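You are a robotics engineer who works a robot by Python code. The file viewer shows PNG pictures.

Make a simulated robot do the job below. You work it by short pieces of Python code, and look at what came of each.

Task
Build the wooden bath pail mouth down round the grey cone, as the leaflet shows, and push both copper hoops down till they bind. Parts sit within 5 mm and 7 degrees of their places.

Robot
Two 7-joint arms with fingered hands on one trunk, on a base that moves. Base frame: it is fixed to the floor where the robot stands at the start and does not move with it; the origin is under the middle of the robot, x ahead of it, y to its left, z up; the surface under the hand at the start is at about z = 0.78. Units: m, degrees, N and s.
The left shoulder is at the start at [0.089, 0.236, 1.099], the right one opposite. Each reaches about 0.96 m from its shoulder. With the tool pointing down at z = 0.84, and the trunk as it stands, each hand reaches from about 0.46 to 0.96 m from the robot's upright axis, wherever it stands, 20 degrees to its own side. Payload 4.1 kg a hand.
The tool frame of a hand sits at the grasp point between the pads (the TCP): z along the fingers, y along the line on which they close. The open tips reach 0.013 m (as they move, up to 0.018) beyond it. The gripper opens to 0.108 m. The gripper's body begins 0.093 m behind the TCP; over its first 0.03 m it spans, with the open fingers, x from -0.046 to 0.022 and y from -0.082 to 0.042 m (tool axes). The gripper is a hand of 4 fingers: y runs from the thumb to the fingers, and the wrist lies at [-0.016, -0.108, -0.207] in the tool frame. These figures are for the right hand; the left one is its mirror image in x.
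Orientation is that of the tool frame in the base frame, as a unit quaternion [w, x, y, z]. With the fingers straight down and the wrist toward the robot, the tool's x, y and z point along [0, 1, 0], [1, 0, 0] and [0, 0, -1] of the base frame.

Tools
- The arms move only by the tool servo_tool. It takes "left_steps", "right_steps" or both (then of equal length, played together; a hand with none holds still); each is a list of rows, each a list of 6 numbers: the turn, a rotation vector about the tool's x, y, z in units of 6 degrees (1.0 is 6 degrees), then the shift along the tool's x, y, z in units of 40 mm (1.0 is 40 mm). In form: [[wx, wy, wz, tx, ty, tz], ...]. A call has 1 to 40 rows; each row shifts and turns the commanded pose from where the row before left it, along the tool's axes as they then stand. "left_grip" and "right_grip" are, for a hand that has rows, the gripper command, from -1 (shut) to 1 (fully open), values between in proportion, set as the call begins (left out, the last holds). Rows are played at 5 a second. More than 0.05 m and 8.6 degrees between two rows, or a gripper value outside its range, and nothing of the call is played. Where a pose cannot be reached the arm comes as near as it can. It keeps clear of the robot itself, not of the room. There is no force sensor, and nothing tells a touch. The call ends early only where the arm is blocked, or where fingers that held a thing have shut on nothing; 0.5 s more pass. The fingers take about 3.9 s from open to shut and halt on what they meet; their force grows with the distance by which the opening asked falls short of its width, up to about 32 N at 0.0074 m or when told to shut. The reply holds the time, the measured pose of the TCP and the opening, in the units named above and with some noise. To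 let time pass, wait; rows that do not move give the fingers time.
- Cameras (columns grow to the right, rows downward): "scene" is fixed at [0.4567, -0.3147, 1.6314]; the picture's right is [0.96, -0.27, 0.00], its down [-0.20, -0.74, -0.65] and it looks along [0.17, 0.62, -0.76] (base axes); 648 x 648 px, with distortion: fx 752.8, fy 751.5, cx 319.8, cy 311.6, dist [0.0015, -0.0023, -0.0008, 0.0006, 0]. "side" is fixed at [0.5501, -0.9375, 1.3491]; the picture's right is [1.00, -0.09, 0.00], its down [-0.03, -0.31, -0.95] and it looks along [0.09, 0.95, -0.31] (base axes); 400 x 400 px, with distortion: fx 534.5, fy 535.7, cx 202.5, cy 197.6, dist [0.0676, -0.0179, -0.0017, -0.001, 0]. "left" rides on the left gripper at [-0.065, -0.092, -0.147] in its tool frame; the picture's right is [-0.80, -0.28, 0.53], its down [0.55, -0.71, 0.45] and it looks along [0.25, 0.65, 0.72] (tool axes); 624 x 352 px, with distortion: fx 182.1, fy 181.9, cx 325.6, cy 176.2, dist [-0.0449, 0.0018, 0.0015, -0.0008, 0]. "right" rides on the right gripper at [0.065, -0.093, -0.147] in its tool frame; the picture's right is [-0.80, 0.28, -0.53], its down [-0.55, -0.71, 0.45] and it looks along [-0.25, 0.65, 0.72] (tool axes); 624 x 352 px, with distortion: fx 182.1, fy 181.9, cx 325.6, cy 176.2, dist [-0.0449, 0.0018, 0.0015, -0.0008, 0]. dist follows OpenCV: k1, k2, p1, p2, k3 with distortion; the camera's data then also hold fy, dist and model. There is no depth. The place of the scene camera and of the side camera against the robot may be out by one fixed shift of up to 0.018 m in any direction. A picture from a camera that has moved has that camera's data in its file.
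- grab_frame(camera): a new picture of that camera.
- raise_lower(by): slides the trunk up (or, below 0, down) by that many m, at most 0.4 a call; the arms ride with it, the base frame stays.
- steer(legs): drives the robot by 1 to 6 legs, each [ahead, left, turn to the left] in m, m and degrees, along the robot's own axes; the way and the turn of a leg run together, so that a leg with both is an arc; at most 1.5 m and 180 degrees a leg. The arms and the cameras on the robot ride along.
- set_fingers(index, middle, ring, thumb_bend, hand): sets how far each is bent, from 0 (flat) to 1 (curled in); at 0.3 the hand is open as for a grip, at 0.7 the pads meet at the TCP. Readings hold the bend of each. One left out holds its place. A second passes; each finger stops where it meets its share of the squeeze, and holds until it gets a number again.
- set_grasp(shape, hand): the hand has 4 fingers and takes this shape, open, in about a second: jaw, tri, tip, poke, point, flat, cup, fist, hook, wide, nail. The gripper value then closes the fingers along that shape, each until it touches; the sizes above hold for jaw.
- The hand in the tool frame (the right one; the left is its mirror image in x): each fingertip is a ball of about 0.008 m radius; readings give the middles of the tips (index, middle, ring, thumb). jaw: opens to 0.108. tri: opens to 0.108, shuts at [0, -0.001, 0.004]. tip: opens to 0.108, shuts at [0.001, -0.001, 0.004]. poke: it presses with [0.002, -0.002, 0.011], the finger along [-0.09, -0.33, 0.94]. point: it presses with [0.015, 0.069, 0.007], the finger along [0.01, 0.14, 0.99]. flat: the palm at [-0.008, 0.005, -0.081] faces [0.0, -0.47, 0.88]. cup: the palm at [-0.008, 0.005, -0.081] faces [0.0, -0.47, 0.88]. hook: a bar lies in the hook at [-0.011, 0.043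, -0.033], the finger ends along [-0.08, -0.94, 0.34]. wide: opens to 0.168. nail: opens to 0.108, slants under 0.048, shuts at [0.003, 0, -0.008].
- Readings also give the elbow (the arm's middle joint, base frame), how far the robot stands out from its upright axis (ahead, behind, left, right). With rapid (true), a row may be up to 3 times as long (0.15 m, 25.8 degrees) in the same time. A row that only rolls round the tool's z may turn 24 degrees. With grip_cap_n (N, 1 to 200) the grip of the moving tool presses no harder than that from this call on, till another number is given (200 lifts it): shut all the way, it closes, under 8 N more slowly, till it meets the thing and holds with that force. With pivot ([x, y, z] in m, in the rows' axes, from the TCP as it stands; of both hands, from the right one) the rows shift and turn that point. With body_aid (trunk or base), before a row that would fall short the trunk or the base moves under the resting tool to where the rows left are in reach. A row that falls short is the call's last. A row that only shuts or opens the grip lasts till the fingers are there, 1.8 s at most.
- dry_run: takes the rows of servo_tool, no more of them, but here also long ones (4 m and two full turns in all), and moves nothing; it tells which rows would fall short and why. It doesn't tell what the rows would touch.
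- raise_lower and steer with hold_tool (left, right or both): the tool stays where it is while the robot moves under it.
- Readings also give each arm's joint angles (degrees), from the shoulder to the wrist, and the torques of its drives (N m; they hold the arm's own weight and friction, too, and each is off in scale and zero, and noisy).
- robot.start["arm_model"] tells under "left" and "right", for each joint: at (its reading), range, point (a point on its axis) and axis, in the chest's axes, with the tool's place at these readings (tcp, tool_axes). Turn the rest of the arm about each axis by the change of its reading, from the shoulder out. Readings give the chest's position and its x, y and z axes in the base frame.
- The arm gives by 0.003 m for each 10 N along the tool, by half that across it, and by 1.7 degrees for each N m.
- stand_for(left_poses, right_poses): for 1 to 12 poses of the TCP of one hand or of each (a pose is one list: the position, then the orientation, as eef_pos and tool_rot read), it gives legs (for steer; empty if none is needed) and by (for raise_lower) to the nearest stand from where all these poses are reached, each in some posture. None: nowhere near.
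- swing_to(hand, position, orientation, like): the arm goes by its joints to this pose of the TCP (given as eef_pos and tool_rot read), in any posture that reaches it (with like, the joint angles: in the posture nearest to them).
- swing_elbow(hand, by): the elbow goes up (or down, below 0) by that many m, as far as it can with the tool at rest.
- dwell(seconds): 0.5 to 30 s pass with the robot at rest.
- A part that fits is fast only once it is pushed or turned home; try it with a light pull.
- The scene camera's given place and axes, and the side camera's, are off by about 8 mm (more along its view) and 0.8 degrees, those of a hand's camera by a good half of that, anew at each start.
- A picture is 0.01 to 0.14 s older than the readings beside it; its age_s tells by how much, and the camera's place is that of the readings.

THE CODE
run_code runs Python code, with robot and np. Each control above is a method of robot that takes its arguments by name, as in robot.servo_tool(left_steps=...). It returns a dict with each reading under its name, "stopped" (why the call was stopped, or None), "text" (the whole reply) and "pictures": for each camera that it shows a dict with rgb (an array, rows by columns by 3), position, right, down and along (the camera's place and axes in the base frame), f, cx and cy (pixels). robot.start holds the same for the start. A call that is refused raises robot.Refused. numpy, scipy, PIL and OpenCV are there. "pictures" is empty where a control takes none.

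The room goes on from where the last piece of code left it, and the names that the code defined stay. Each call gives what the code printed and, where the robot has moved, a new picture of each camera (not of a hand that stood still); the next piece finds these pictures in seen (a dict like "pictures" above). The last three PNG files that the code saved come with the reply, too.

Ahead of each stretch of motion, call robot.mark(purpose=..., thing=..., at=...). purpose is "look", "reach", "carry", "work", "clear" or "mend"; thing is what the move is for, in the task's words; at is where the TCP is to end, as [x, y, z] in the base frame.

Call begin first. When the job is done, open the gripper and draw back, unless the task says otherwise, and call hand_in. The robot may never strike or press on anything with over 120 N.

Request:
begin()

```text
The code runs in /workdir/runs/start0.
clock: 0.0
left_eef_pos: [0.5537, 0.3863, 1.1642]
left_tool_rot: [0.0, 0.707, 0.707, -0.001]
left_width: 0.1077
left_shape: jaw
left_bend: [0.3, 0.3, 0.3, 0.3]
left_fingertips: [[-0.0087, 0.0607, 0.0039], [0.0098, 0.0622, 0.0041], [0.0282, 0.0623, -0.0001], [0.0065, -0.0611, 0.0022]]
left_joint angles: [60.7, 81.1, -12.7, 119.6, 85.2, -103.3, 48.6]
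left_joint torques: [15.39, 11.28, 8.09, -1.99, -1.24, 0.56, 0.06]
left_elbow: [0.2519, 0.5817, 1.1418]
right_eef_pos: [0.5415, -0.1486, 1.1397]
right_tool_rot: [0.0, 0.707, 0.707, -0.001]
right_width: 0.1077
right_shape: jaw
right_bend: [0.3, 0.3, 0.3, 0.3]
right_fingertips: [[0.0083, 0.0606, 0.004], [-0.0098, 0.0612, 0.0042], [-0.028, 0.0618, -0.0004], [-0.0074, -0.0612, 0.0017]]
right_joint angles: [92.5, 62.2, -44.2, 108.0, -100.3, 103.4, -117.7]
right_joint torques: [12.78, 6.48, 7.51, -5.25, 0.03, -0.67, 0.09]
right_elbow: [0.3745, -0.4639, 1.2179]
trunk travel left (down, up): [-0.595, 0.345]
robot x, y, heading: [0.0022, 0.0007, -0.1]
stands out: [0.635, 0.289, 0.66, 0.543]
chest position: [0.0039, -0.0004, 1.0877]
chest axes: [[1.0, 0.0, -0.0037], [0.0, 1.0, -0.0008], [0.0037, 0.0008, 1.0]]
at 0 s; pictures: scene, right, left, side
```

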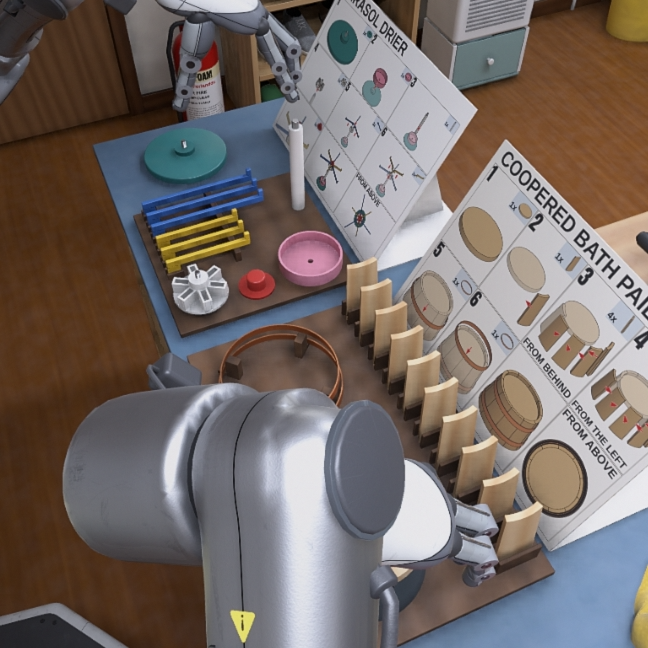

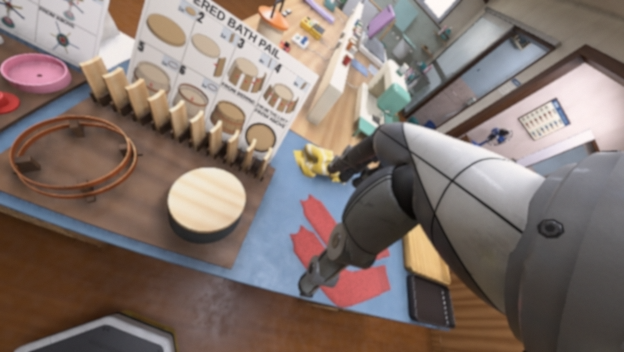

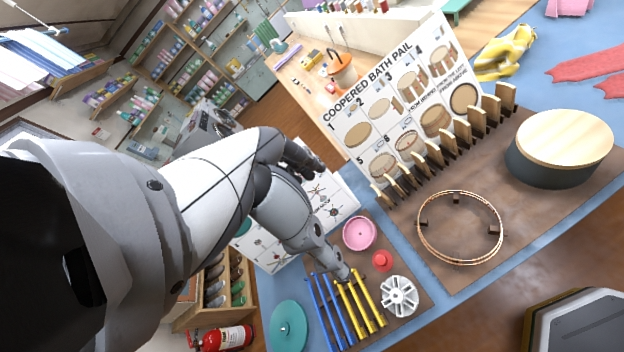

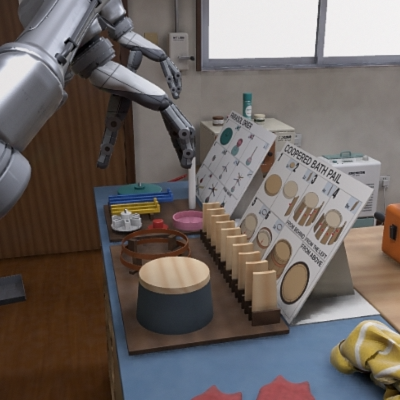

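```python
import cv2, os, json
from PIL import Image
print(robot.start.keys())
for k,v in robot.start['pictures'].items():
    print(k, {a:(b if a!='rgb' else b.shape) for a,b in v.items()})
print(robot.start['arm_model'])
def crop(img,x0,y0,x1,y1,s,name):
    im=Image.fromarray(img[y0:y1,x0:x1]).resize((int((x1-x0)*s),int((y1-y0)*s)),Image.LANCZOS); im.save(name)
P0=robot.start['pictures']
crop(P0['scene']['rgb'],380,130,648,560,3,'a.png')
crop(P0['side']['rgb'],100,130,390,370,4,'b.png')
crop(P0['left']['rgb'],310,0,624,300,4,'c.png')
```

```text
dict_keys(['stopped', 'text', 'clock', 'left_eef_pos', 'left_tool_rot', 'left_width', 'left_shape', 'left_bend', 'left_fingertips', 'left_joint angles', 'left_joint torques', 'left_elbow', 'right_eef_pos', 'right_tool_rot', 'right_width', 'right_shape', 'right_bend', 'right_fingertips', 'right_joint angles', 'right_joint torques', 'right_elbow', 'trunk travel left (down, up)', 'robot x, y, heading', 'stands out', 'chest position', 'chest axes', 'pictures', 'arm_model'])
scene {'position': array([ 0.4567, -0.3147,  1.6314]), 'right': array([ 0.9642, -0.2651,  0.    ]), 'down': array([-0.2024, -0.7362, -0.6458]), 'along': array([ 0.1712,  0.6227, -0.7635]), 'f': 752.8, 'cx': 319.8, 'cy': 311.6, 'fy': 751.5, 'dist': array([ 0.0015, -0.0023, -0.0008,  0.0006,  0.    ]), 'model': 'radial', 'age_s': 0.033, 'rgb': (648, 648, 3)}
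right {'position': array([ 0.4498, -0.082 ,  1.2856]), 'right': array([ 0.2836, -0.7978,  0.5321]), 'down': array([-0.7056, -0.5494, -0.4475]), 'along': array([ 0.6494, -0.2485, -0.7187]), 'f': 182.1, 'cx': 325.6, 'cy': 176.2, 'fy': 181.9, 'dist': array([-0.0449,  0.0018,  0.0015, -0.0008,  0.    ]), 'model': 'radial', 'age_s': 0.039, 'rgb': (352, 624, 3)}
left {'position': array([0.4618, 0.3208, 1.3106]), 'right': array([-0.2831, -0.7989, -0.5306]), 'down': array([-0.7068,  0.5477, -0.4475]), 'along': array([ 0.6482,  0.2484, -0.7198]), 'f': 182.1, 'cx': 325.6, 'cy': 176.2, 'fy': 181.9, 'dist': array([-0.0449,  0.0018,  0.0015, -0.0008,  0.    ]), 'model': 'radial', 'age_s': 0.027, 'rgb': (352, 624, 3)}
side {'position': array([ 0.5501, -0.9375,  1.3491]), 'right': array([ 0.9958, -0.0919,  0.    ]), 'down': array([-0.0289, -0.3128, -0.9494]), 'along': array([ 0.0872,  0.9454, -0.3141]), 'f': 534.5, 'cx': 202.5, 'cy': 197.6, 'fy': 535.7, 'dist': array([ 0.0676, -0.0179, -0.0017, -0.001 ,  0.    ]), 'model': 'radial', 'age_s': 0.019, 'rgb': (400, 400, 3)}
{'left': {'at': [60.66, 81.05, -12.72, 119.59, 85.17, -103.26, 48.57], 'range': [[-66.0, 170.0], [-23.0, 147.0], [-147.0, 147.0], [2.0, 144.0], [-164.0, 164.0], [-115.0, 115.0], [-172.0, 172.0]], 'point': [[0.0659, 0.1648, 0.0007], [0.0848, 0.2351, 0.0114], [0.1289, 0.3409, 0.0184], [0.2522, 0.5779, 0.0567], [0.3123, 0.5212, 0.1297], [0.435, 0.4006, 0.2879], [0.4684, 0.4006, 0.2442]], 'axis': [[0.0011, -0.9551, -0.2963], [0.4868, -0.2583, 0.8345], [-0.3838, -0.9214, -0.0613], [0.6583, -0.2264, -0.7179], [-0.3737, 0.7296, -0.5728], [-0.5957, -0.6621, -0.4547], [-0.6063, -0.0006, 0.7952]], 'slides': [False, False, False, False, False, False, False], 'tcp': [0.5444, 0.3845, 0.0816], 'tool_axes': [[-0.0007, 1.0, 0.0002], [1.0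, 0.0007, 0.0056], [0.0056, 0.0002, -1.0]]}, 'right': {'at': [92.48, 62.21, -44.17, 108.01, -100.28, 103.44, -117.75], 'range': [[-66.0, 170.0], [-23.0, 147.0], [-147.0, 147.0], [2.0, 144.0], [-164.0, 164.0], [-115.0, 115.0], [-172.0, 172.0]], 'point': [[0.0659, -0.1665, 0.0004], [0.0876, -0.2334, 0.0221], [0.1686, -0.31, 0.0497], [0.3721, -0.4671, 0.1319], [0.4208, -0.3894, 0.1931], [0.4241, -0.1659, 0.2614], [0.4575, -0.1659, 0.2177]], 'axis': [[-0.0011, -0.9556, 0.2948], [0.0468, -0.2945, -0.9545], [0.7053, -0.6669, 0.2404], [-0.54, -0.2858, 0.7916], [0.2187, 0.8606, 0.4599], [-0.7033, 0.4657, -0.537], [0.607, 0.0004, -0.7947]], 'slides': [False, False, False, False, False, False, False], 'tcp': [0.5337, -0.1496, 0.0551], 'tool_axes': [[-0.0001, 1.0, 0.0004], [1.0, 0.0001, 0.0065], [0.0065, 0.0004, -1.0]]}}
at 0 s; pictures: a.png, b.png, c.png
```

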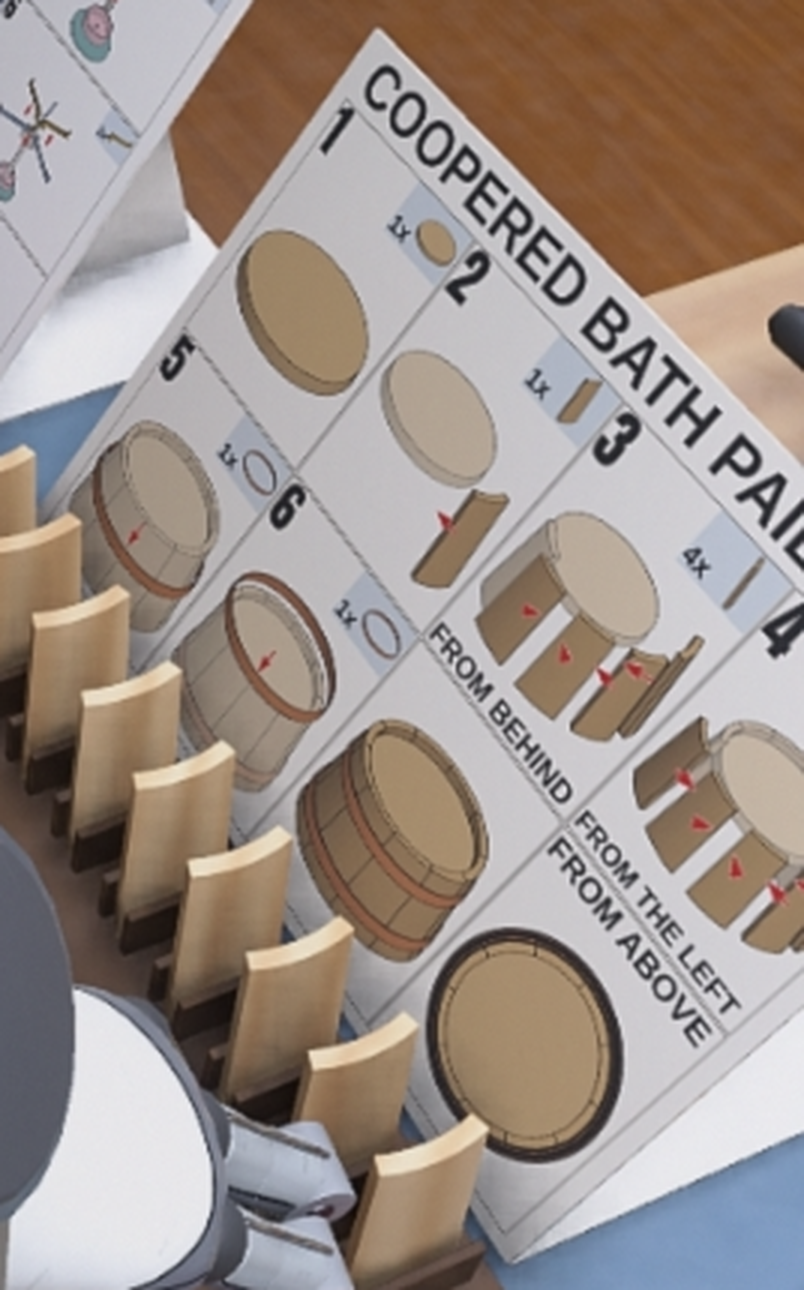

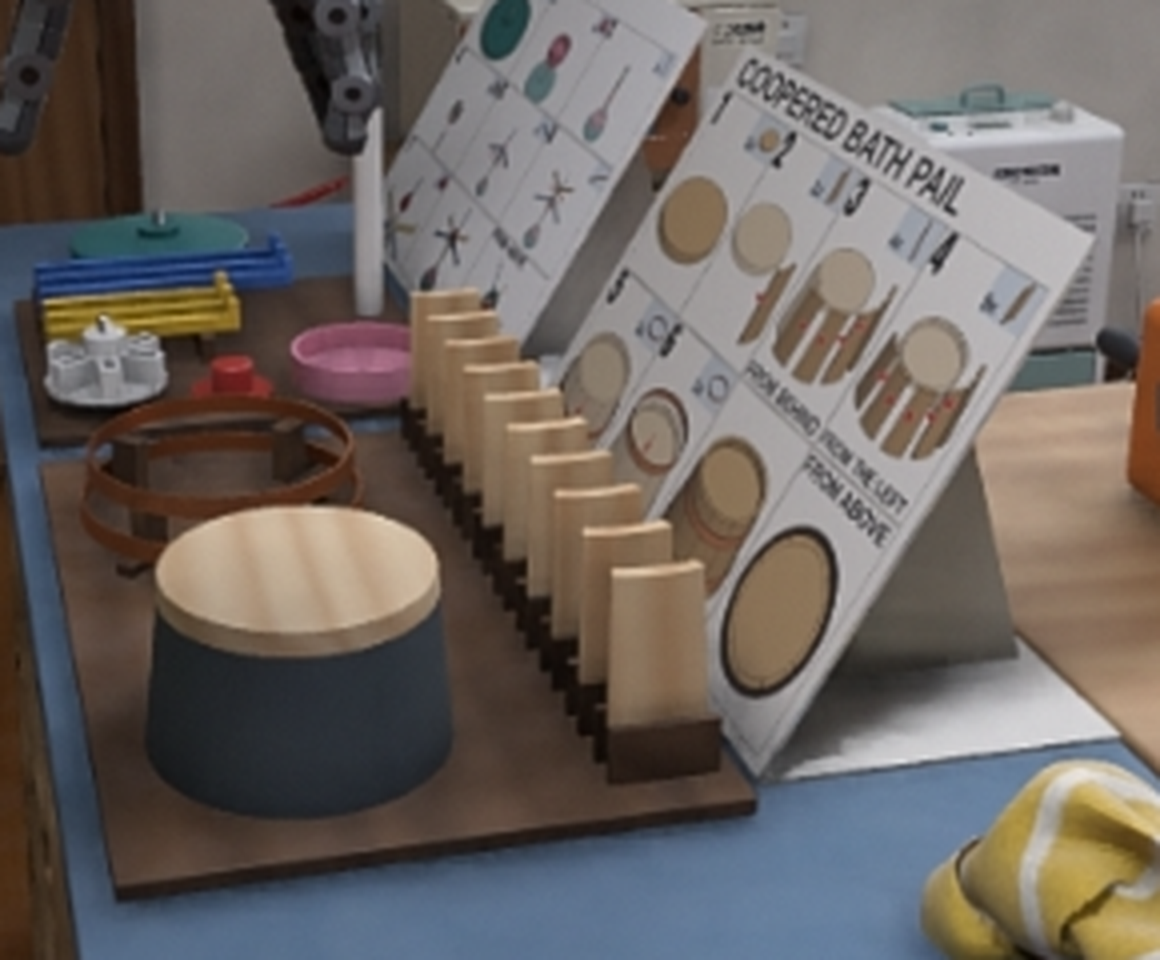

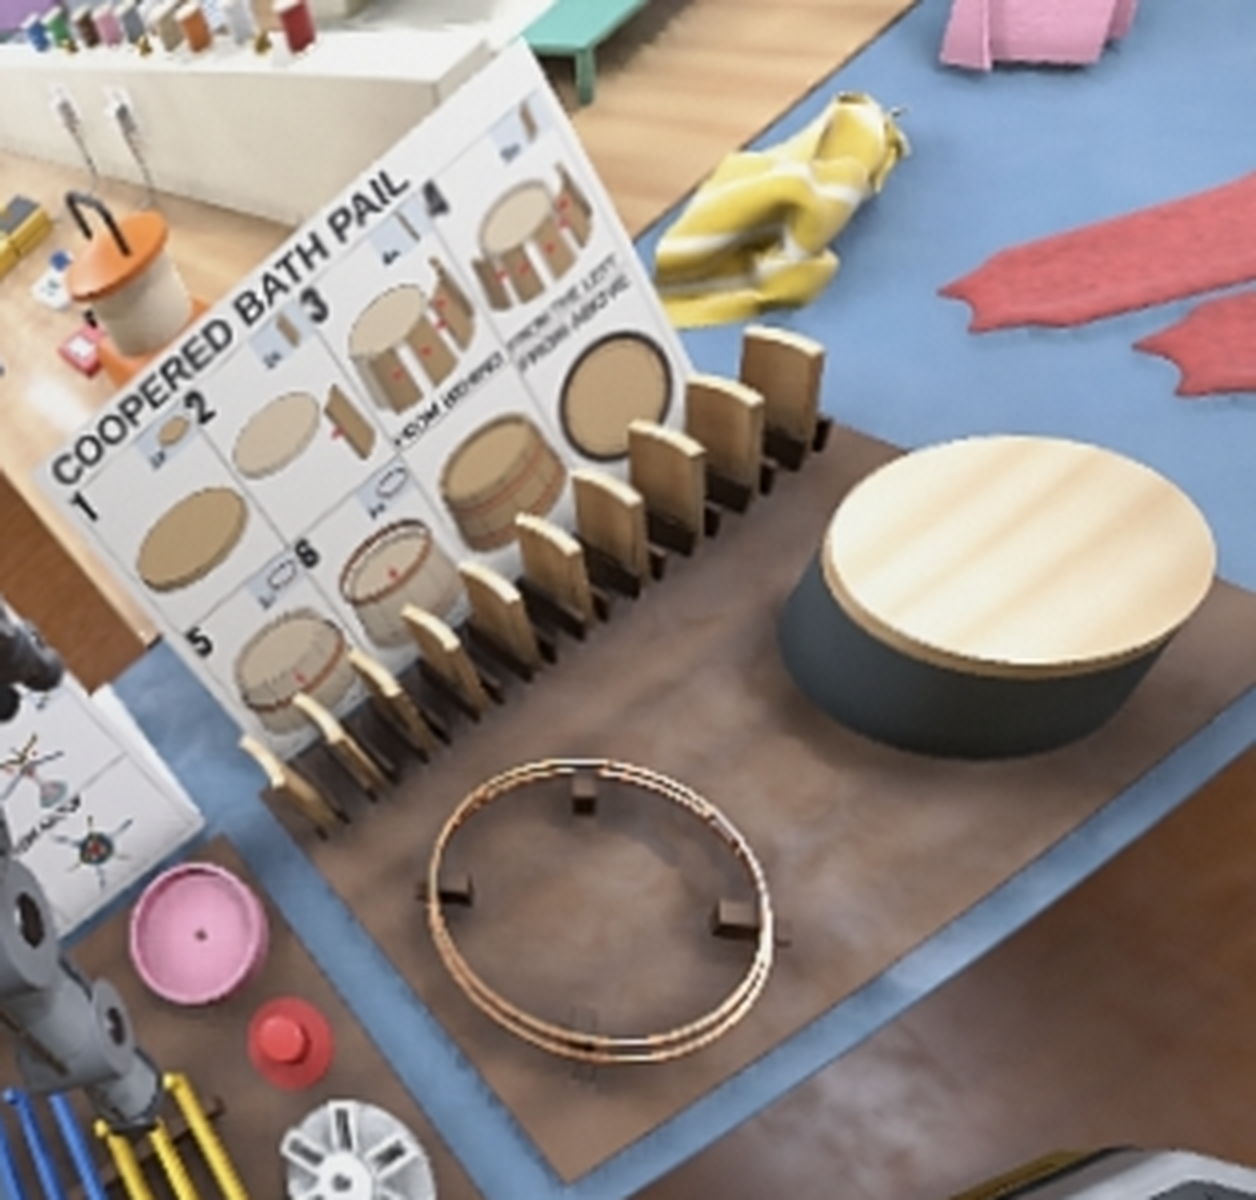

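```python
from scipy.spatial.transform import Rotation as Rot
from scipy.optimize import least_squares
def grab(cam,n=1):
    acc=None
    for i in range(n):
        r=robot.grab_frame(camera=cam); p=r['pictures'][cam]
        acc=p['rgb'].astype(np.float64) if acc is None else acc+p['rgb']
    p=dict(p); p['rgb']=np.clip(acc/n+0.5,0,255).astype(np.uint8); p['rgbf']=acc/n
    return p
def Kd(p): return np.array([[p['f'],0,p['cx']],[0,p['fy'],p['cy']],[0,0,1.]]),np.array(p['dist'],float)
def Rc(p):
    R=np.array([p['right'],p['down'],p['along']],float); u,s,vt=np.linalg.svd(R); return u@vt
def proj(p,X):
    X=np.atleast_2d(np.array(X,float)); c=(X-p['position'])@Rc(p).T
    x=c[:,0]/c[:,2]; y=c[:,1]/c[:,2]; k1,k2,p1,p2,k3=p['dist']; r2=x*x+y*y
    d=1+k1*r2+k2*r2**2+k3*r2**3
    xd=x*d+2*p1*x*y+p2*(r2+2*x*x); yd=y*d+p1*(r2+2*y*y)+2*p2*x*y
    return np.stack([p['f']*xd+p['cx'],p['fy']*yd+p['cy']],1)
def ray(p,uv):
    K,d=Kd(p); uv=np.array(uv,float).reshape(-1,1,2)
    n=cv2.undistortPointsIter(uv,K,d,None,None,(cv2.TERM_CRITERIA_COUNT|cv2.TERM_CRITERIA_EPS,100,1e-10)).reshape(-1,2)
    v=np.c_[n,np.ones(len(n))]@Rc(p); return v/np.linalg.norm(v,axis=1,keepdims=True)
def onz(p,uv,z):
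    v=ray(p,uv); t=(z-p['position'][2])/v[:,2]; return p['position']+v*t[:,None]
def tri(obs):
    A=np.zeros((3,3));b=np.zeros(3)
    for p,uv in obs:
        v=ray(p,uv)[0];M=np.eye(3)-np.outer(v,v);A+=M;b+=M@p['position']
    X=np.linalg.solve(A,b); return X,[np.round(proj(p,X)[0]-uv,1) for p,uv in obs]
from PIL import ImageDraw
def view(p,x0,y0,x1,y1,s,name,lines=(),pts=(),grid=10,gamma=1.0):
    img=p['rgb']
    if gamma!=1: img=(255*(img/255.)**gamma).astype(np.uint8)
    im=Image.fromarray(img[y0:y1,x0:x1]).resize((int((x1-x0)*s),int((y1-y0)*s)),Image.BICUBIC); d=ImageDraw.Draw(im)
    f=lambda u,v:((u-x0+0.5)*s,(v-y0+0.5)*s)
    if grid:
        for u in range((x0//grid+1)*grid,x1,grid):
            d.line([f(u,y0-.5),(f(u,y0)[0],8)],fill=(255,255,0)); d.text((f(u,y0)[0]-8,10),str(u),fill=(255,255,0))
            for v in range((y0//grid+1)*grid,y1,grid):
                a,b=f(u,v); d.rectangle([a-0.5,b-0.5,a+0.5,b+0.5],fill=(0,255,255))
        for v in range((y0//grid+1)*grid,y1,grid):
            d.line([(0,f(x0,v)[1]),(8,f(x0,v)[1])],fill=(255,255,0)); d.text((10,f(x0,v)[1]-5),str(v),fill=(255,255,0))
    for L in lines:
        col=(0,255,0)
        if isinstance(L,tuple): L,col=L
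        uv=proj(p,L); d.line([f(*q) for q in uv],fill=col,width=1)
    for X in pts:
        a,b=f(*proj(p,X)[0]); d.ellipse([a-3,b-3,a+3,b+3],outline=(255,0,0))
    im.save(name); return im
r=robot.grab_frame(camera='scene'); print(r['text'])
A0={c:grab(c,8) for c in ['scene','side','left','right']}
r=robot.grab_frame(camera='scene'); print(r['text'])
view(A0['scene'],180,240,450,440,5,'a.png')
view(A0['side'],105,190,305,365,6,'b.png',gamma=0.7)
view(A0['right'],0,40,300,280,4.5,'c.png')
```

```text
taken
taken
at 0 s; pictures: a.png, b.png, c.png
```

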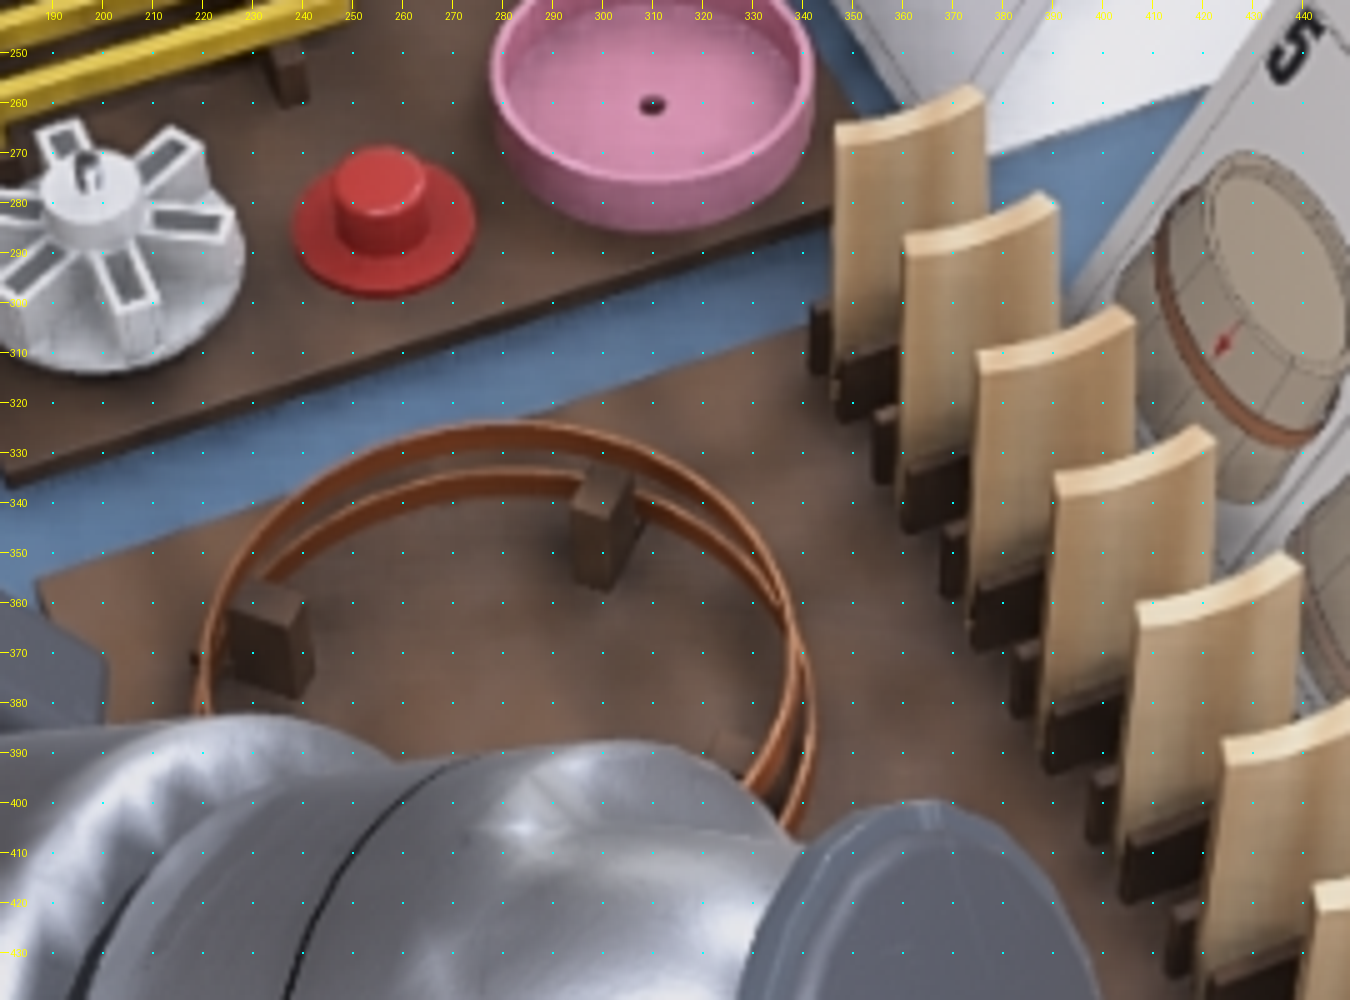

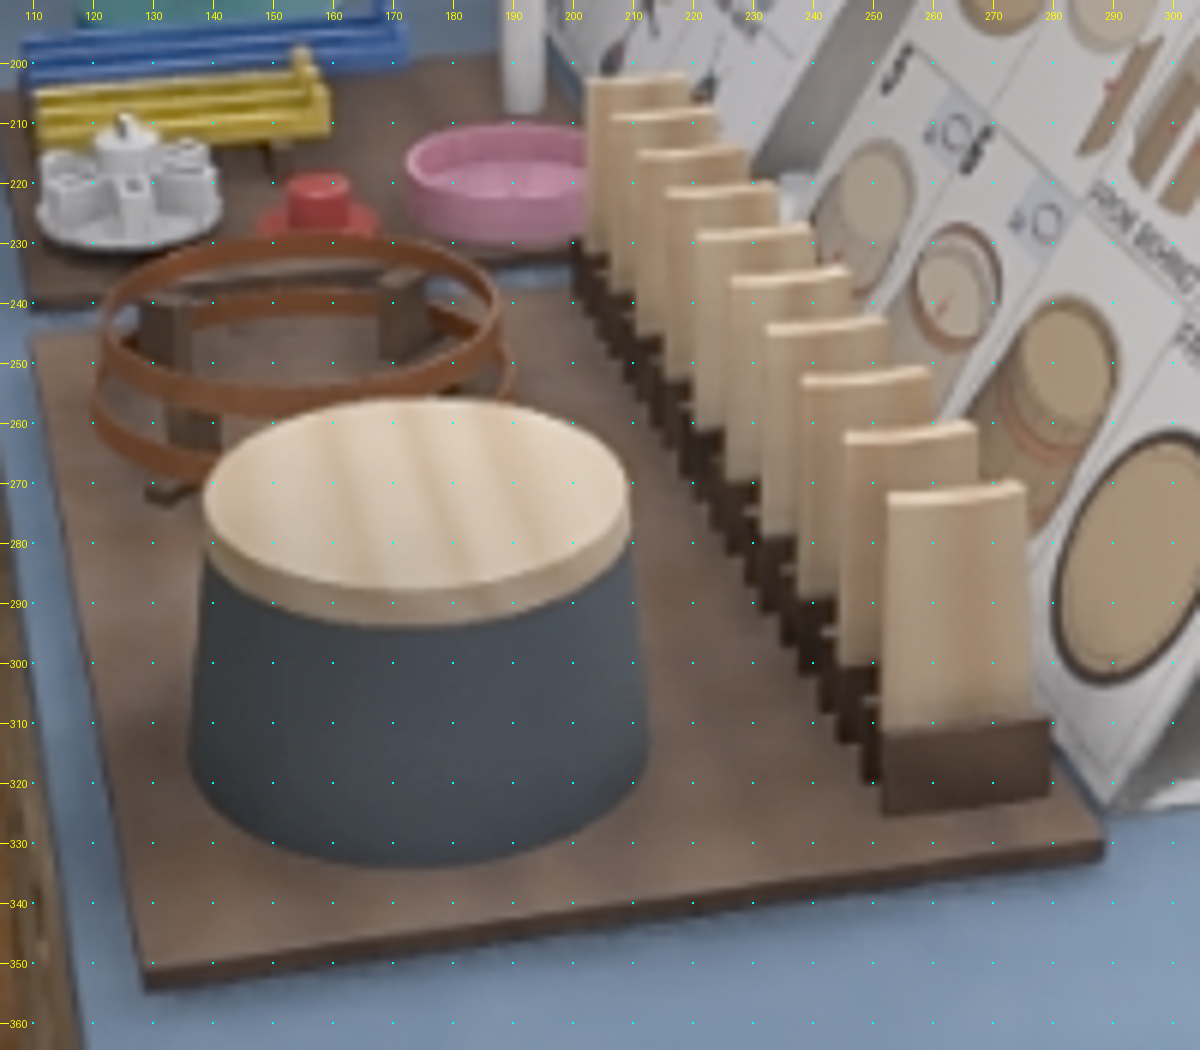

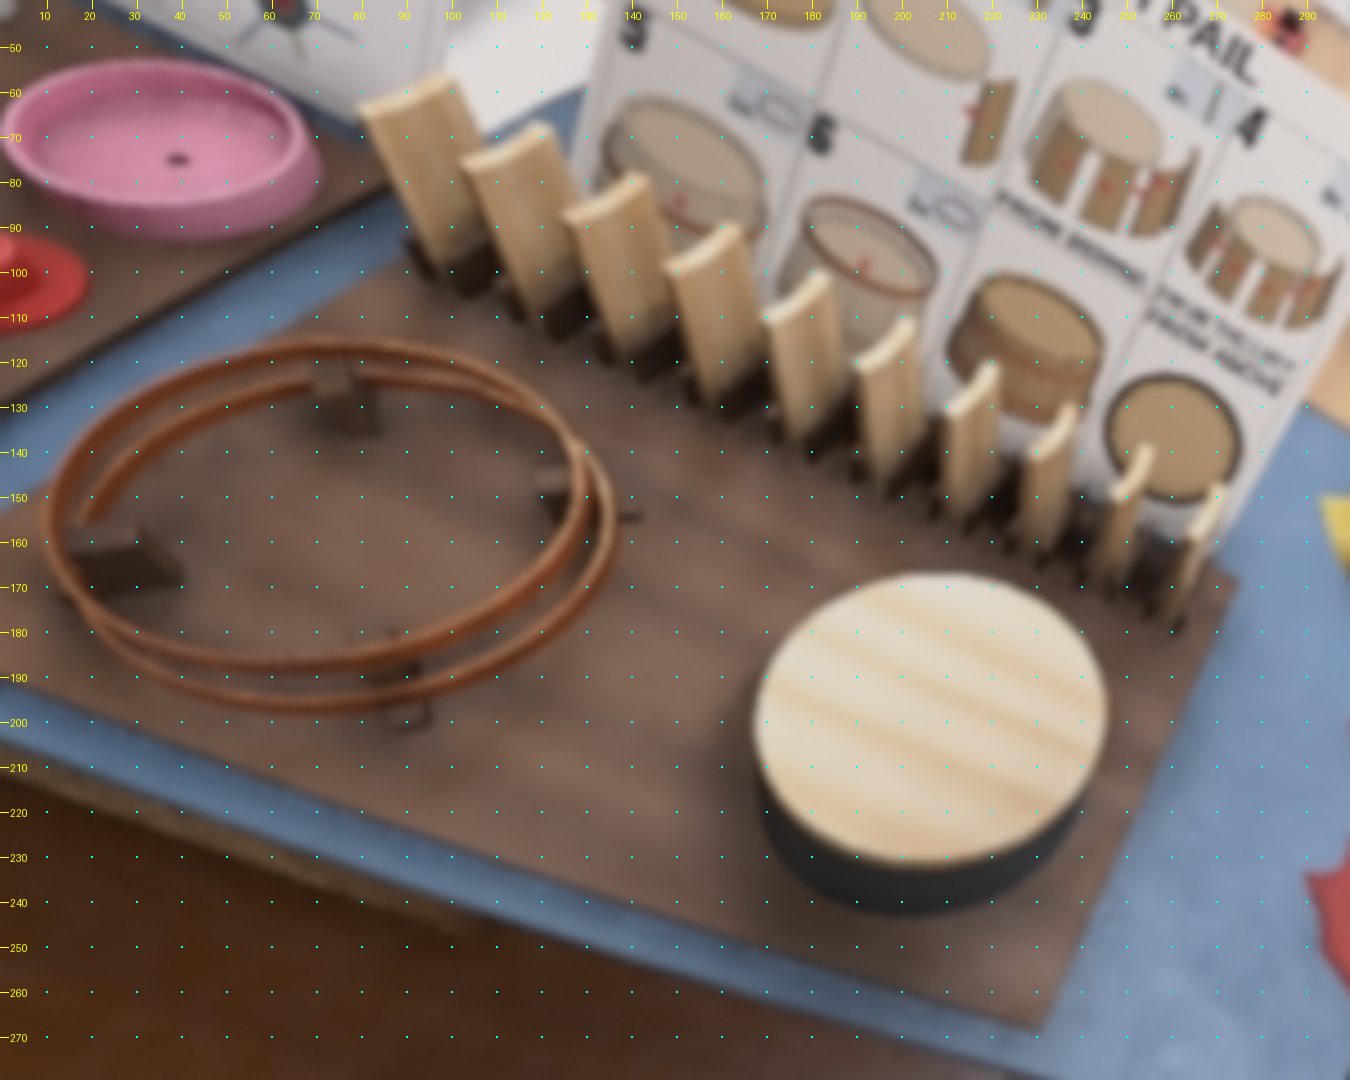

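```python
view(A0['scene'],380,370,600,650,5,'a.png')
view(A0['left'],360,60,624,310,5.5,'b.png')
# rectify leaflet later
view(A0['left'],400,175,520,280,10,'c.png',grid=0,gamma=0.8)
```

```text
at 0 s; pictures: a.png, b.png, c.png
```

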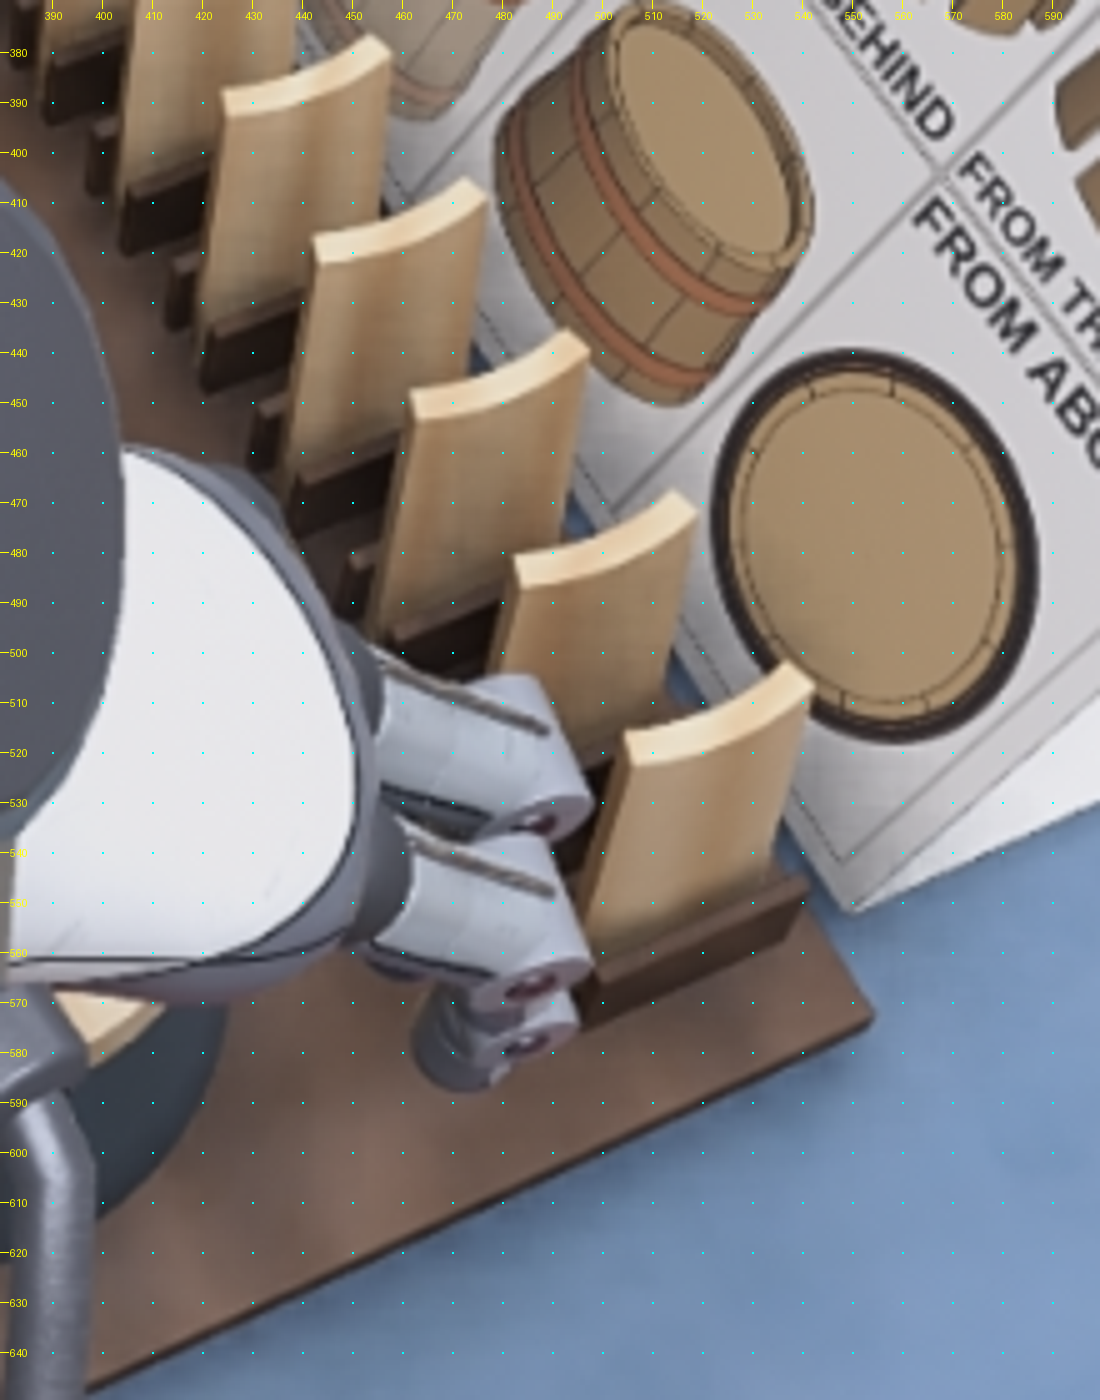

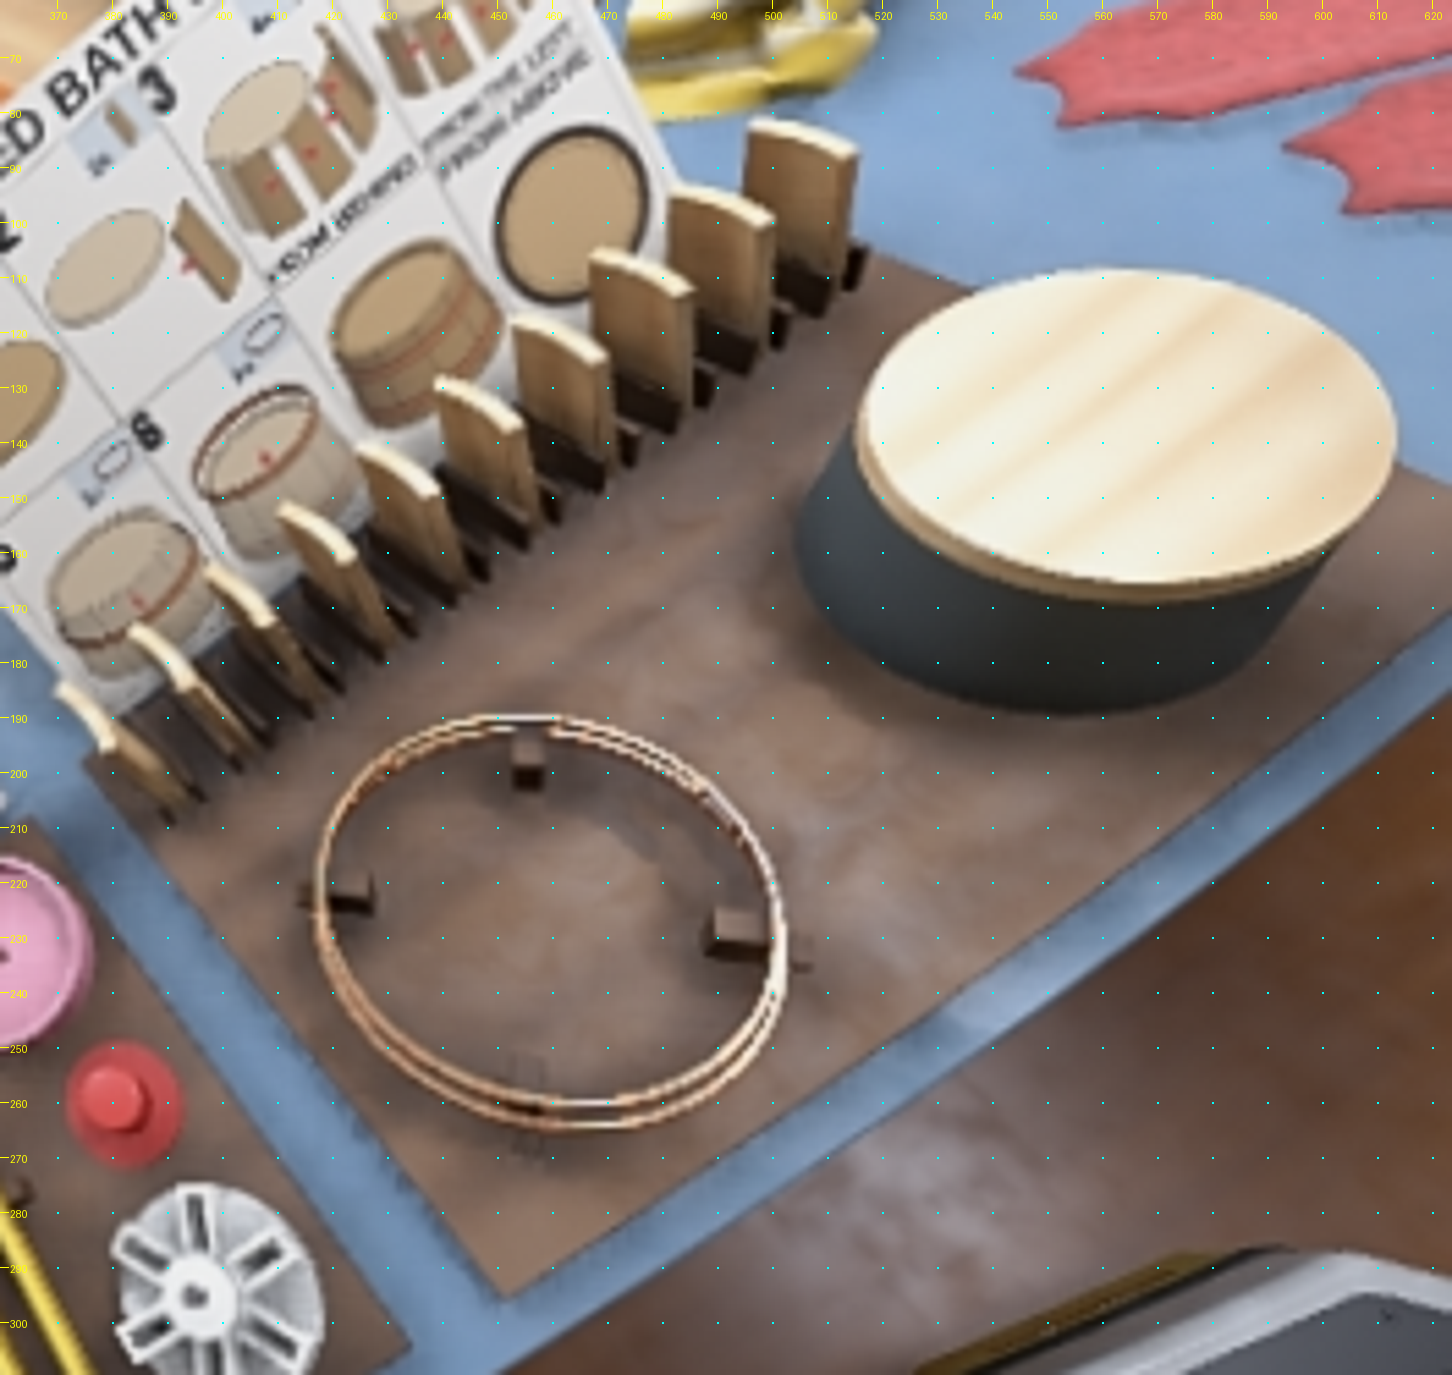

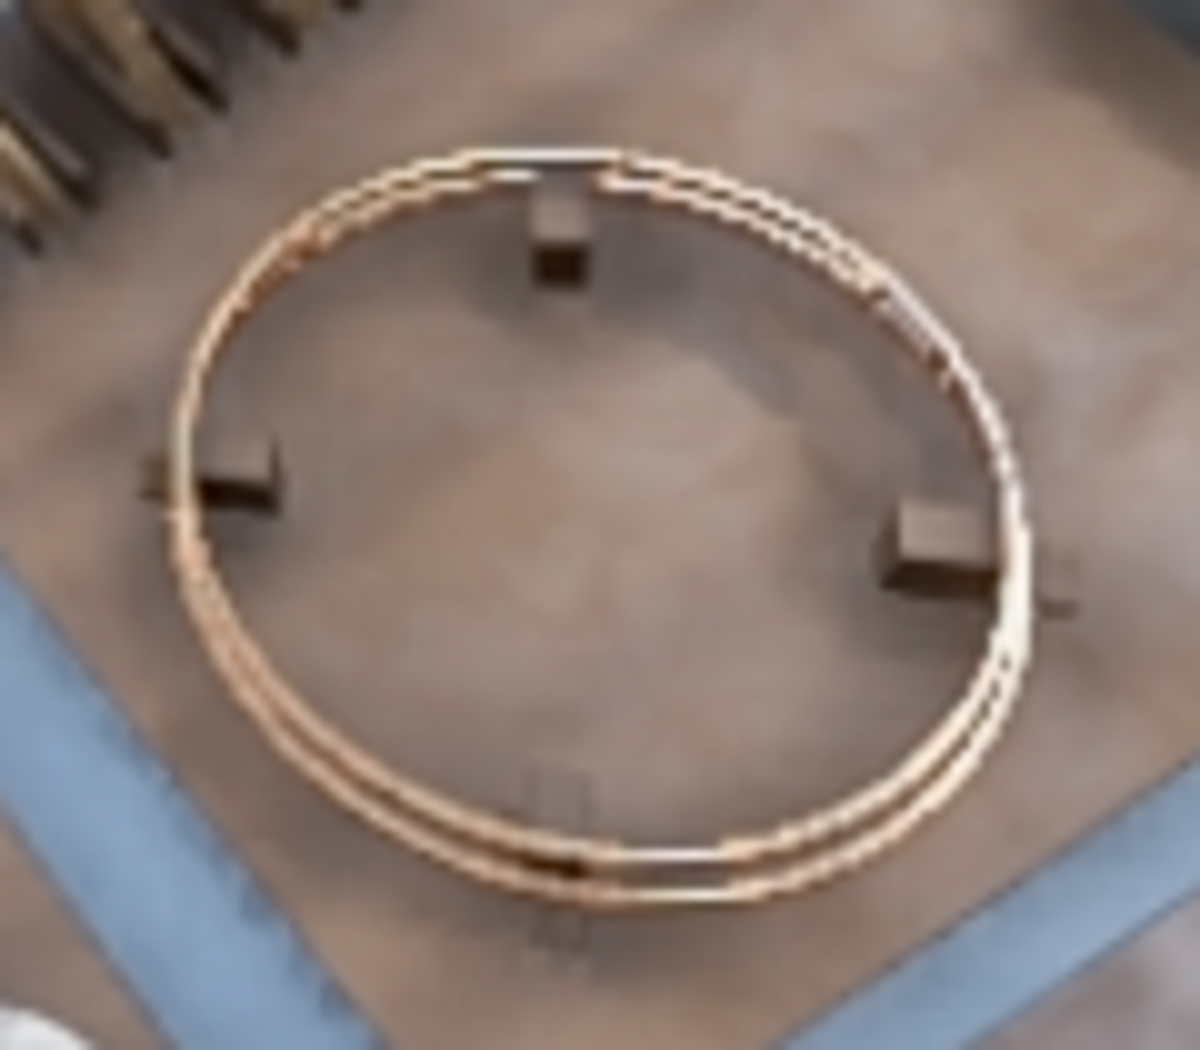

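```python
obs={}
def add(n,c,uv): obs.setdefault(n,[]).append((c,np.array(uv,float)))
sc=[((505,519.3),(539.5,504.3)),((483,484),(516.5,470)),((462,450.7),(495,438)),((442.7,419.5),(474.7,407)),((424.3,390.3),(455.5,378.5)),((407,362.5),(437.7,351.7)),((390.6,336.5),(420.7,326.3)),((375.2,312),(404.6,302.3)),((360.5,288.5),(389.3,279.5)),((346.6,266.4),(374.8,258.2))]
sd=[((252.5,272.6),(275,270.8)),((245.3,262.3),(266.8,260.7)),((238.3,252.8),(259.3,251.3)),((232.2,244.5),(252,243)),((226.2,236.4),(245.8,234.8)),((220.7,228.8),(239.5,227.4)),((215.4,221.7),(233.7,220.4)),((210.6,215),(228.6,214)),((206.3,209),(223.5,207.6)),((202.3,203),(219,202))]
lf=[((514.5,87.3),(496,81.7)),((499.4,99.3),(481.5,93.4)),((484.6,112),(467.3,105.2)),((469,124.5),(453,116.8)),((453.8,137),(438.8,128.7)),((438.5,149.3),(424.8,140.5)),((423.2,161.3),(410.7,151.6)),((408.4,173),(397,163)),((393.7,184.5),(383.7,173.7)),((379.4,196),(370.4,184.3))]
rt=[((80,64.5),(99,57)),((102.5,76),(121.5,67.7)),((125.3,87.5),(143,79)),((148,99.3),(163.3,89.8)),((169.8,110.5),(183,100.3)),((190.3,121.3),(202,110.7)),((210.3,131.4),(220.3,120.5)),((228.8,141),(237.5,130)),((247,150.3),(254.3,138.7)),((264.5,159),(270.7,147.3))][::-1]
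for c,L in [('scene',sc),('side',sd),('left',lf),('right',rt)]:
    for i,(a,b) in enumerate(L): add(f'n{i}',c,a); add(f'f{i}',c,b)
add('C1','side',(128.3,351.2));add('C1','right',(231,268))
add('C2','side',(288.5,329.5));add('C2','scene',(554,571.5));add('C2','right',(274.5,168.5))
add('C3','scene',(186.3,355.8));add('C3','side',(109.5,245.7));add('C3','left',(451.3,295.7))
add('pk','scene',(310,260.4));add('pk','right',(39,75));add('pk','left',(360,233.3))
add('rk','scene',(255.5,275.5));add('rk','left',(380,259));add('rk','side',(157.5,220))
cams=['scene','side','left','right']
def adj(p,d):
    # d: rot (cam frame, rad), shift (cam frame)
    q=dict(p); R=Rc(p); q['position']=p['position']+d[3:]@R
    R2=Rot.from_rotvec(d[:3]).as_matrix().T@R
    q['right'],q['down'],q['along']=R2; return q
names=list(obs)
X0=np.array([tri([(A0[c],uv) for c,uv in obs[n]])[0] for n in names])
sig={'scene':[.012]*3+[.012]*3,'side':[.012]*3+[.012]*3,'left':[.006]*3+[.003]*3,'right':[.006]*3+[.003]*3}
def res(x):
    D=x[:24].reshape(4,6);X=x[24:].reshape(-1,3); Q={c:adj(A0[c],D[i]) for i,c in enumerate(cams)}
    r=[]
    for j,n in enumerate(names):
        for c,uv in obs[n]: r+=list((proj(Q[c],X[j])[0]-uv)/0.4)
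    for i,c in enumerate(cams): r+=list(D[i]/sig[c])
    return np.array(r)
s=least_squares(res,np.r_[np.zeros(24),X0.ravel()],loss='soft_l1')
np.set_printoptions(precision=4,suppress=True,linewidth=160)
D0=s.x[:24].reshape(4,6);print(D0, np.std(s.fun)); XP=dict(zip(names,s.x[24:].reshape(-1,3)))
for n in names: print(n,XP[n])
CAL={c:D0[i].copy() for i,c in enumerate(cams)}
```

```text
[[-0.0019 -0.0016  0.0023  0.0044  0.0031 -0.0157]
 [-0.0059  0.0067 -0.0026  0.0027  0.0054  0.0115]
 [-0.0003  0.0058 -0.0002 -0.0011 -0.0005 -0.0041]
 [ 0.0019  0.0022 -0.0006 -0.0014  0.0005  0.0029]] 0.4837518011291566
n0 [ 0.7351 -0.0481  0.8925]
f0 [ 0.7784 -0.0419  0.8917]
n1 [ 0.7291 -0.0041  0.8929]
f1 [0.7723 0.0024 0.8916]
n2 [0.7225 0.0401 0.8932]
f2 [0.7661 0.0463 0.8916]
n3 [0.7169 0.0844 0.8925]
f3 [0.7599 0.0907 0.8919]
n4 [0.7107 0.1286 0.8924]
f4 [0.7539 0.1349 0.8918]
n5 [0.7047 0.1729 0.8925]
f5 [0.7477 0.1789 0.8917]
n6 [0.6985 0.2173 0.8923]
f6 [0.7416 0.2228 0.8919]
n7 [0.6922 0.2615 0.8926]
f7 [0.7357 0.267  0.8913]
n8 [0.6864 0.3059 0.8922]
f8 [0.7291 0.3104 0.8922]
n9 [0.6806 0.35   0.8916]
f9 [0.7228 0.3548 0.8914]
C1 [ 0.5062 -0.1256  0.7924]
C2 [ 0.7996 -0.0836  0.7917]
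C3 [0.4432 0.3359 0.79  ]
pk [0.6571 0.4622 0.7981]
rk [0.5665 0.4363 0.8167]
at 0 s; pictures: none, as the robot has not moved
```

```python
Q0={c:adj(A0[c],CAL[c]) for c in cams}
def circ(c,r,z,a0=0,a1=360,n=73):
    a=np.radians(np.linspace(a0,a1,n)); return np.c_[c[0]+r*np.cos(a),c[1]+r*np.sin(a),np.full(n,z)]
def fitcirc(O,x0):
    def f(x):
        r=[]
        for p,uvs in O:
            L=proj(p,circ(x[:2],x[2],x[3],n=3000))
            for uv in uvs:
                i=np.argmin(np.linalg.norm(L[:-1]-uv,axis=1)); t=L[i+1]-L[i]; t/=np.linalg.norm(t)
                r.append((uv-L[i])@[t[1],-t[0]])
        return np.array(r)
    s=least_squares(f,x0,diff_step=1e-4); return s.x,np.std(s.fun)
print('disc top',fitcirc([(Q0['side'],np.array([(138.3,273),(209.3,271),(175,255.7),(172,287.6),(150,260.5),(200,261)])),
 (Q0['left'],np.array([(562,108.3),(613.5,139),(568,165.3),(516.3,135)])),
 (Q0['right'],np.array([(208,166.7),(245.3,198),(203,231.3),(167.2,200)]))],[.58,0,.068,.88]))
print('cone bottom',fitcirc([(Q0['side'],np.array([(136,316),(212.8,313),(173,334.2),(150,330),(200,328)])),
 (Q0['left'],np.array([(504,157),(554,189.3),(580,184),(520,179)])),
 (Q0['right'],np.array([(203,242.7),(180,235.5),(230,232.5)])),(Q0['scene'],np.array([(424.5,573),(400,613),(415,597)]))],[.58,0,.078,.79]))
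print('hoop up top',fitcirc([(Q0['side'],np.array([(121.5,244),(188,240),(155,228.5),(153,254.2)])),
 (Q0['left'],np.array([(455,190),(466,260),(501.5,230),(418,220)])),
 (Q0['right'],np.array([(75,114.5),(10,155),(65,186),(128,145)])),(Q0['scene'],np.array([(280,324.3),(220.5,375),(337.3,370),(240,338),(320,336)]))],[.55,.24,.08,.83]))
print('hoop low top',fitcirc([(Q0['side'],np.array([(120,256),(190,251),(157,237.5),(135,264.5)])),
 (Q0['left'],np.array([(452,192),(466,264),(501.5,235),(418,225)])),
 (Q0['right'],np.array([(85,121.5),(70,195.5),(135,153)])),(Q0['scene'],np.array([(282,333.3),(342,383),(245,344)]))],[.55,.24,.085,.81]))
```

```text
disc top (array([ 0.5913, -0.0079,  0.0675,  0.8827]), np.float64(0.45875908669646753))
cone bottom (array([ 0.5917, -0.0096,  0.0749,  0.7945]), np.float64(0.38029752071591044))
hoop up top (array([0.5571, 0.242 , 0.0769, 0.8399]), np.float64(0.4721003823235376))
hoop low top (array([0.5574, 0.2416, 0.0824, 0.8124]), np.float64(0.5078473817532969))
at 0 s; pictures: none, as the robot has not moved
```

```python
# leaflet corners
TL,e=tri([(Q0['scene'],(505.5,139.5)),(Q0['side'],(286,141)),(Q0['left'],(318,117))]);print(TL,e)
BR,e=tri([(Q0['scene'],(549.5,551.5)),(Q0['side'],(290,324.5))]);print(BR,e)
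TR,e=tri([(Q0['side'],(373,189)),(Q0['left'],(440.5,9.5))]);print(TR,e)
ux=TR-TL; uy=BR-TR; W=np.linalg.norm(ux);H=np.linalg.norm(uy);print(W,H)
def rect(p,name,s=3200):
    a,b=np.meshgrid(np.linspace(0,1,int(W*s)),np.linspace(0,1,int(H*s)))
    X=TL+a.reshape(-1,1)*ux+b.reshape(-1,1)*uy
    uv=proj(p,X).reshape(a.shape+(2,)).astype(np.float32)
    Image.fromarray(cv2.remap(p['rgb'],uv[...,0],uv[...,1],cv2.INTER_CUBIC)).save(name)
rect(Q0['scene'],'a.png');rect(Q0['side'],'b.png',2000)
```

```text
[0.8937 0.3689 1.0451] [array([-0.5,  1.3]), array([ 0.1, -0.3]), array([-0.4, -0.1])]
[ 0.8082 -0.0592  0.7864] [array([ 0.3, -0.1]), array([-0.2,  0.1])]
[ 0.9513 -0.0361  1.0431] [array([-0.8,  1.1]), array([-0.5, -0.9])]
0.40907814323212915 0.2947718447888206
at 0 s; pictures: a.png, b.png
```

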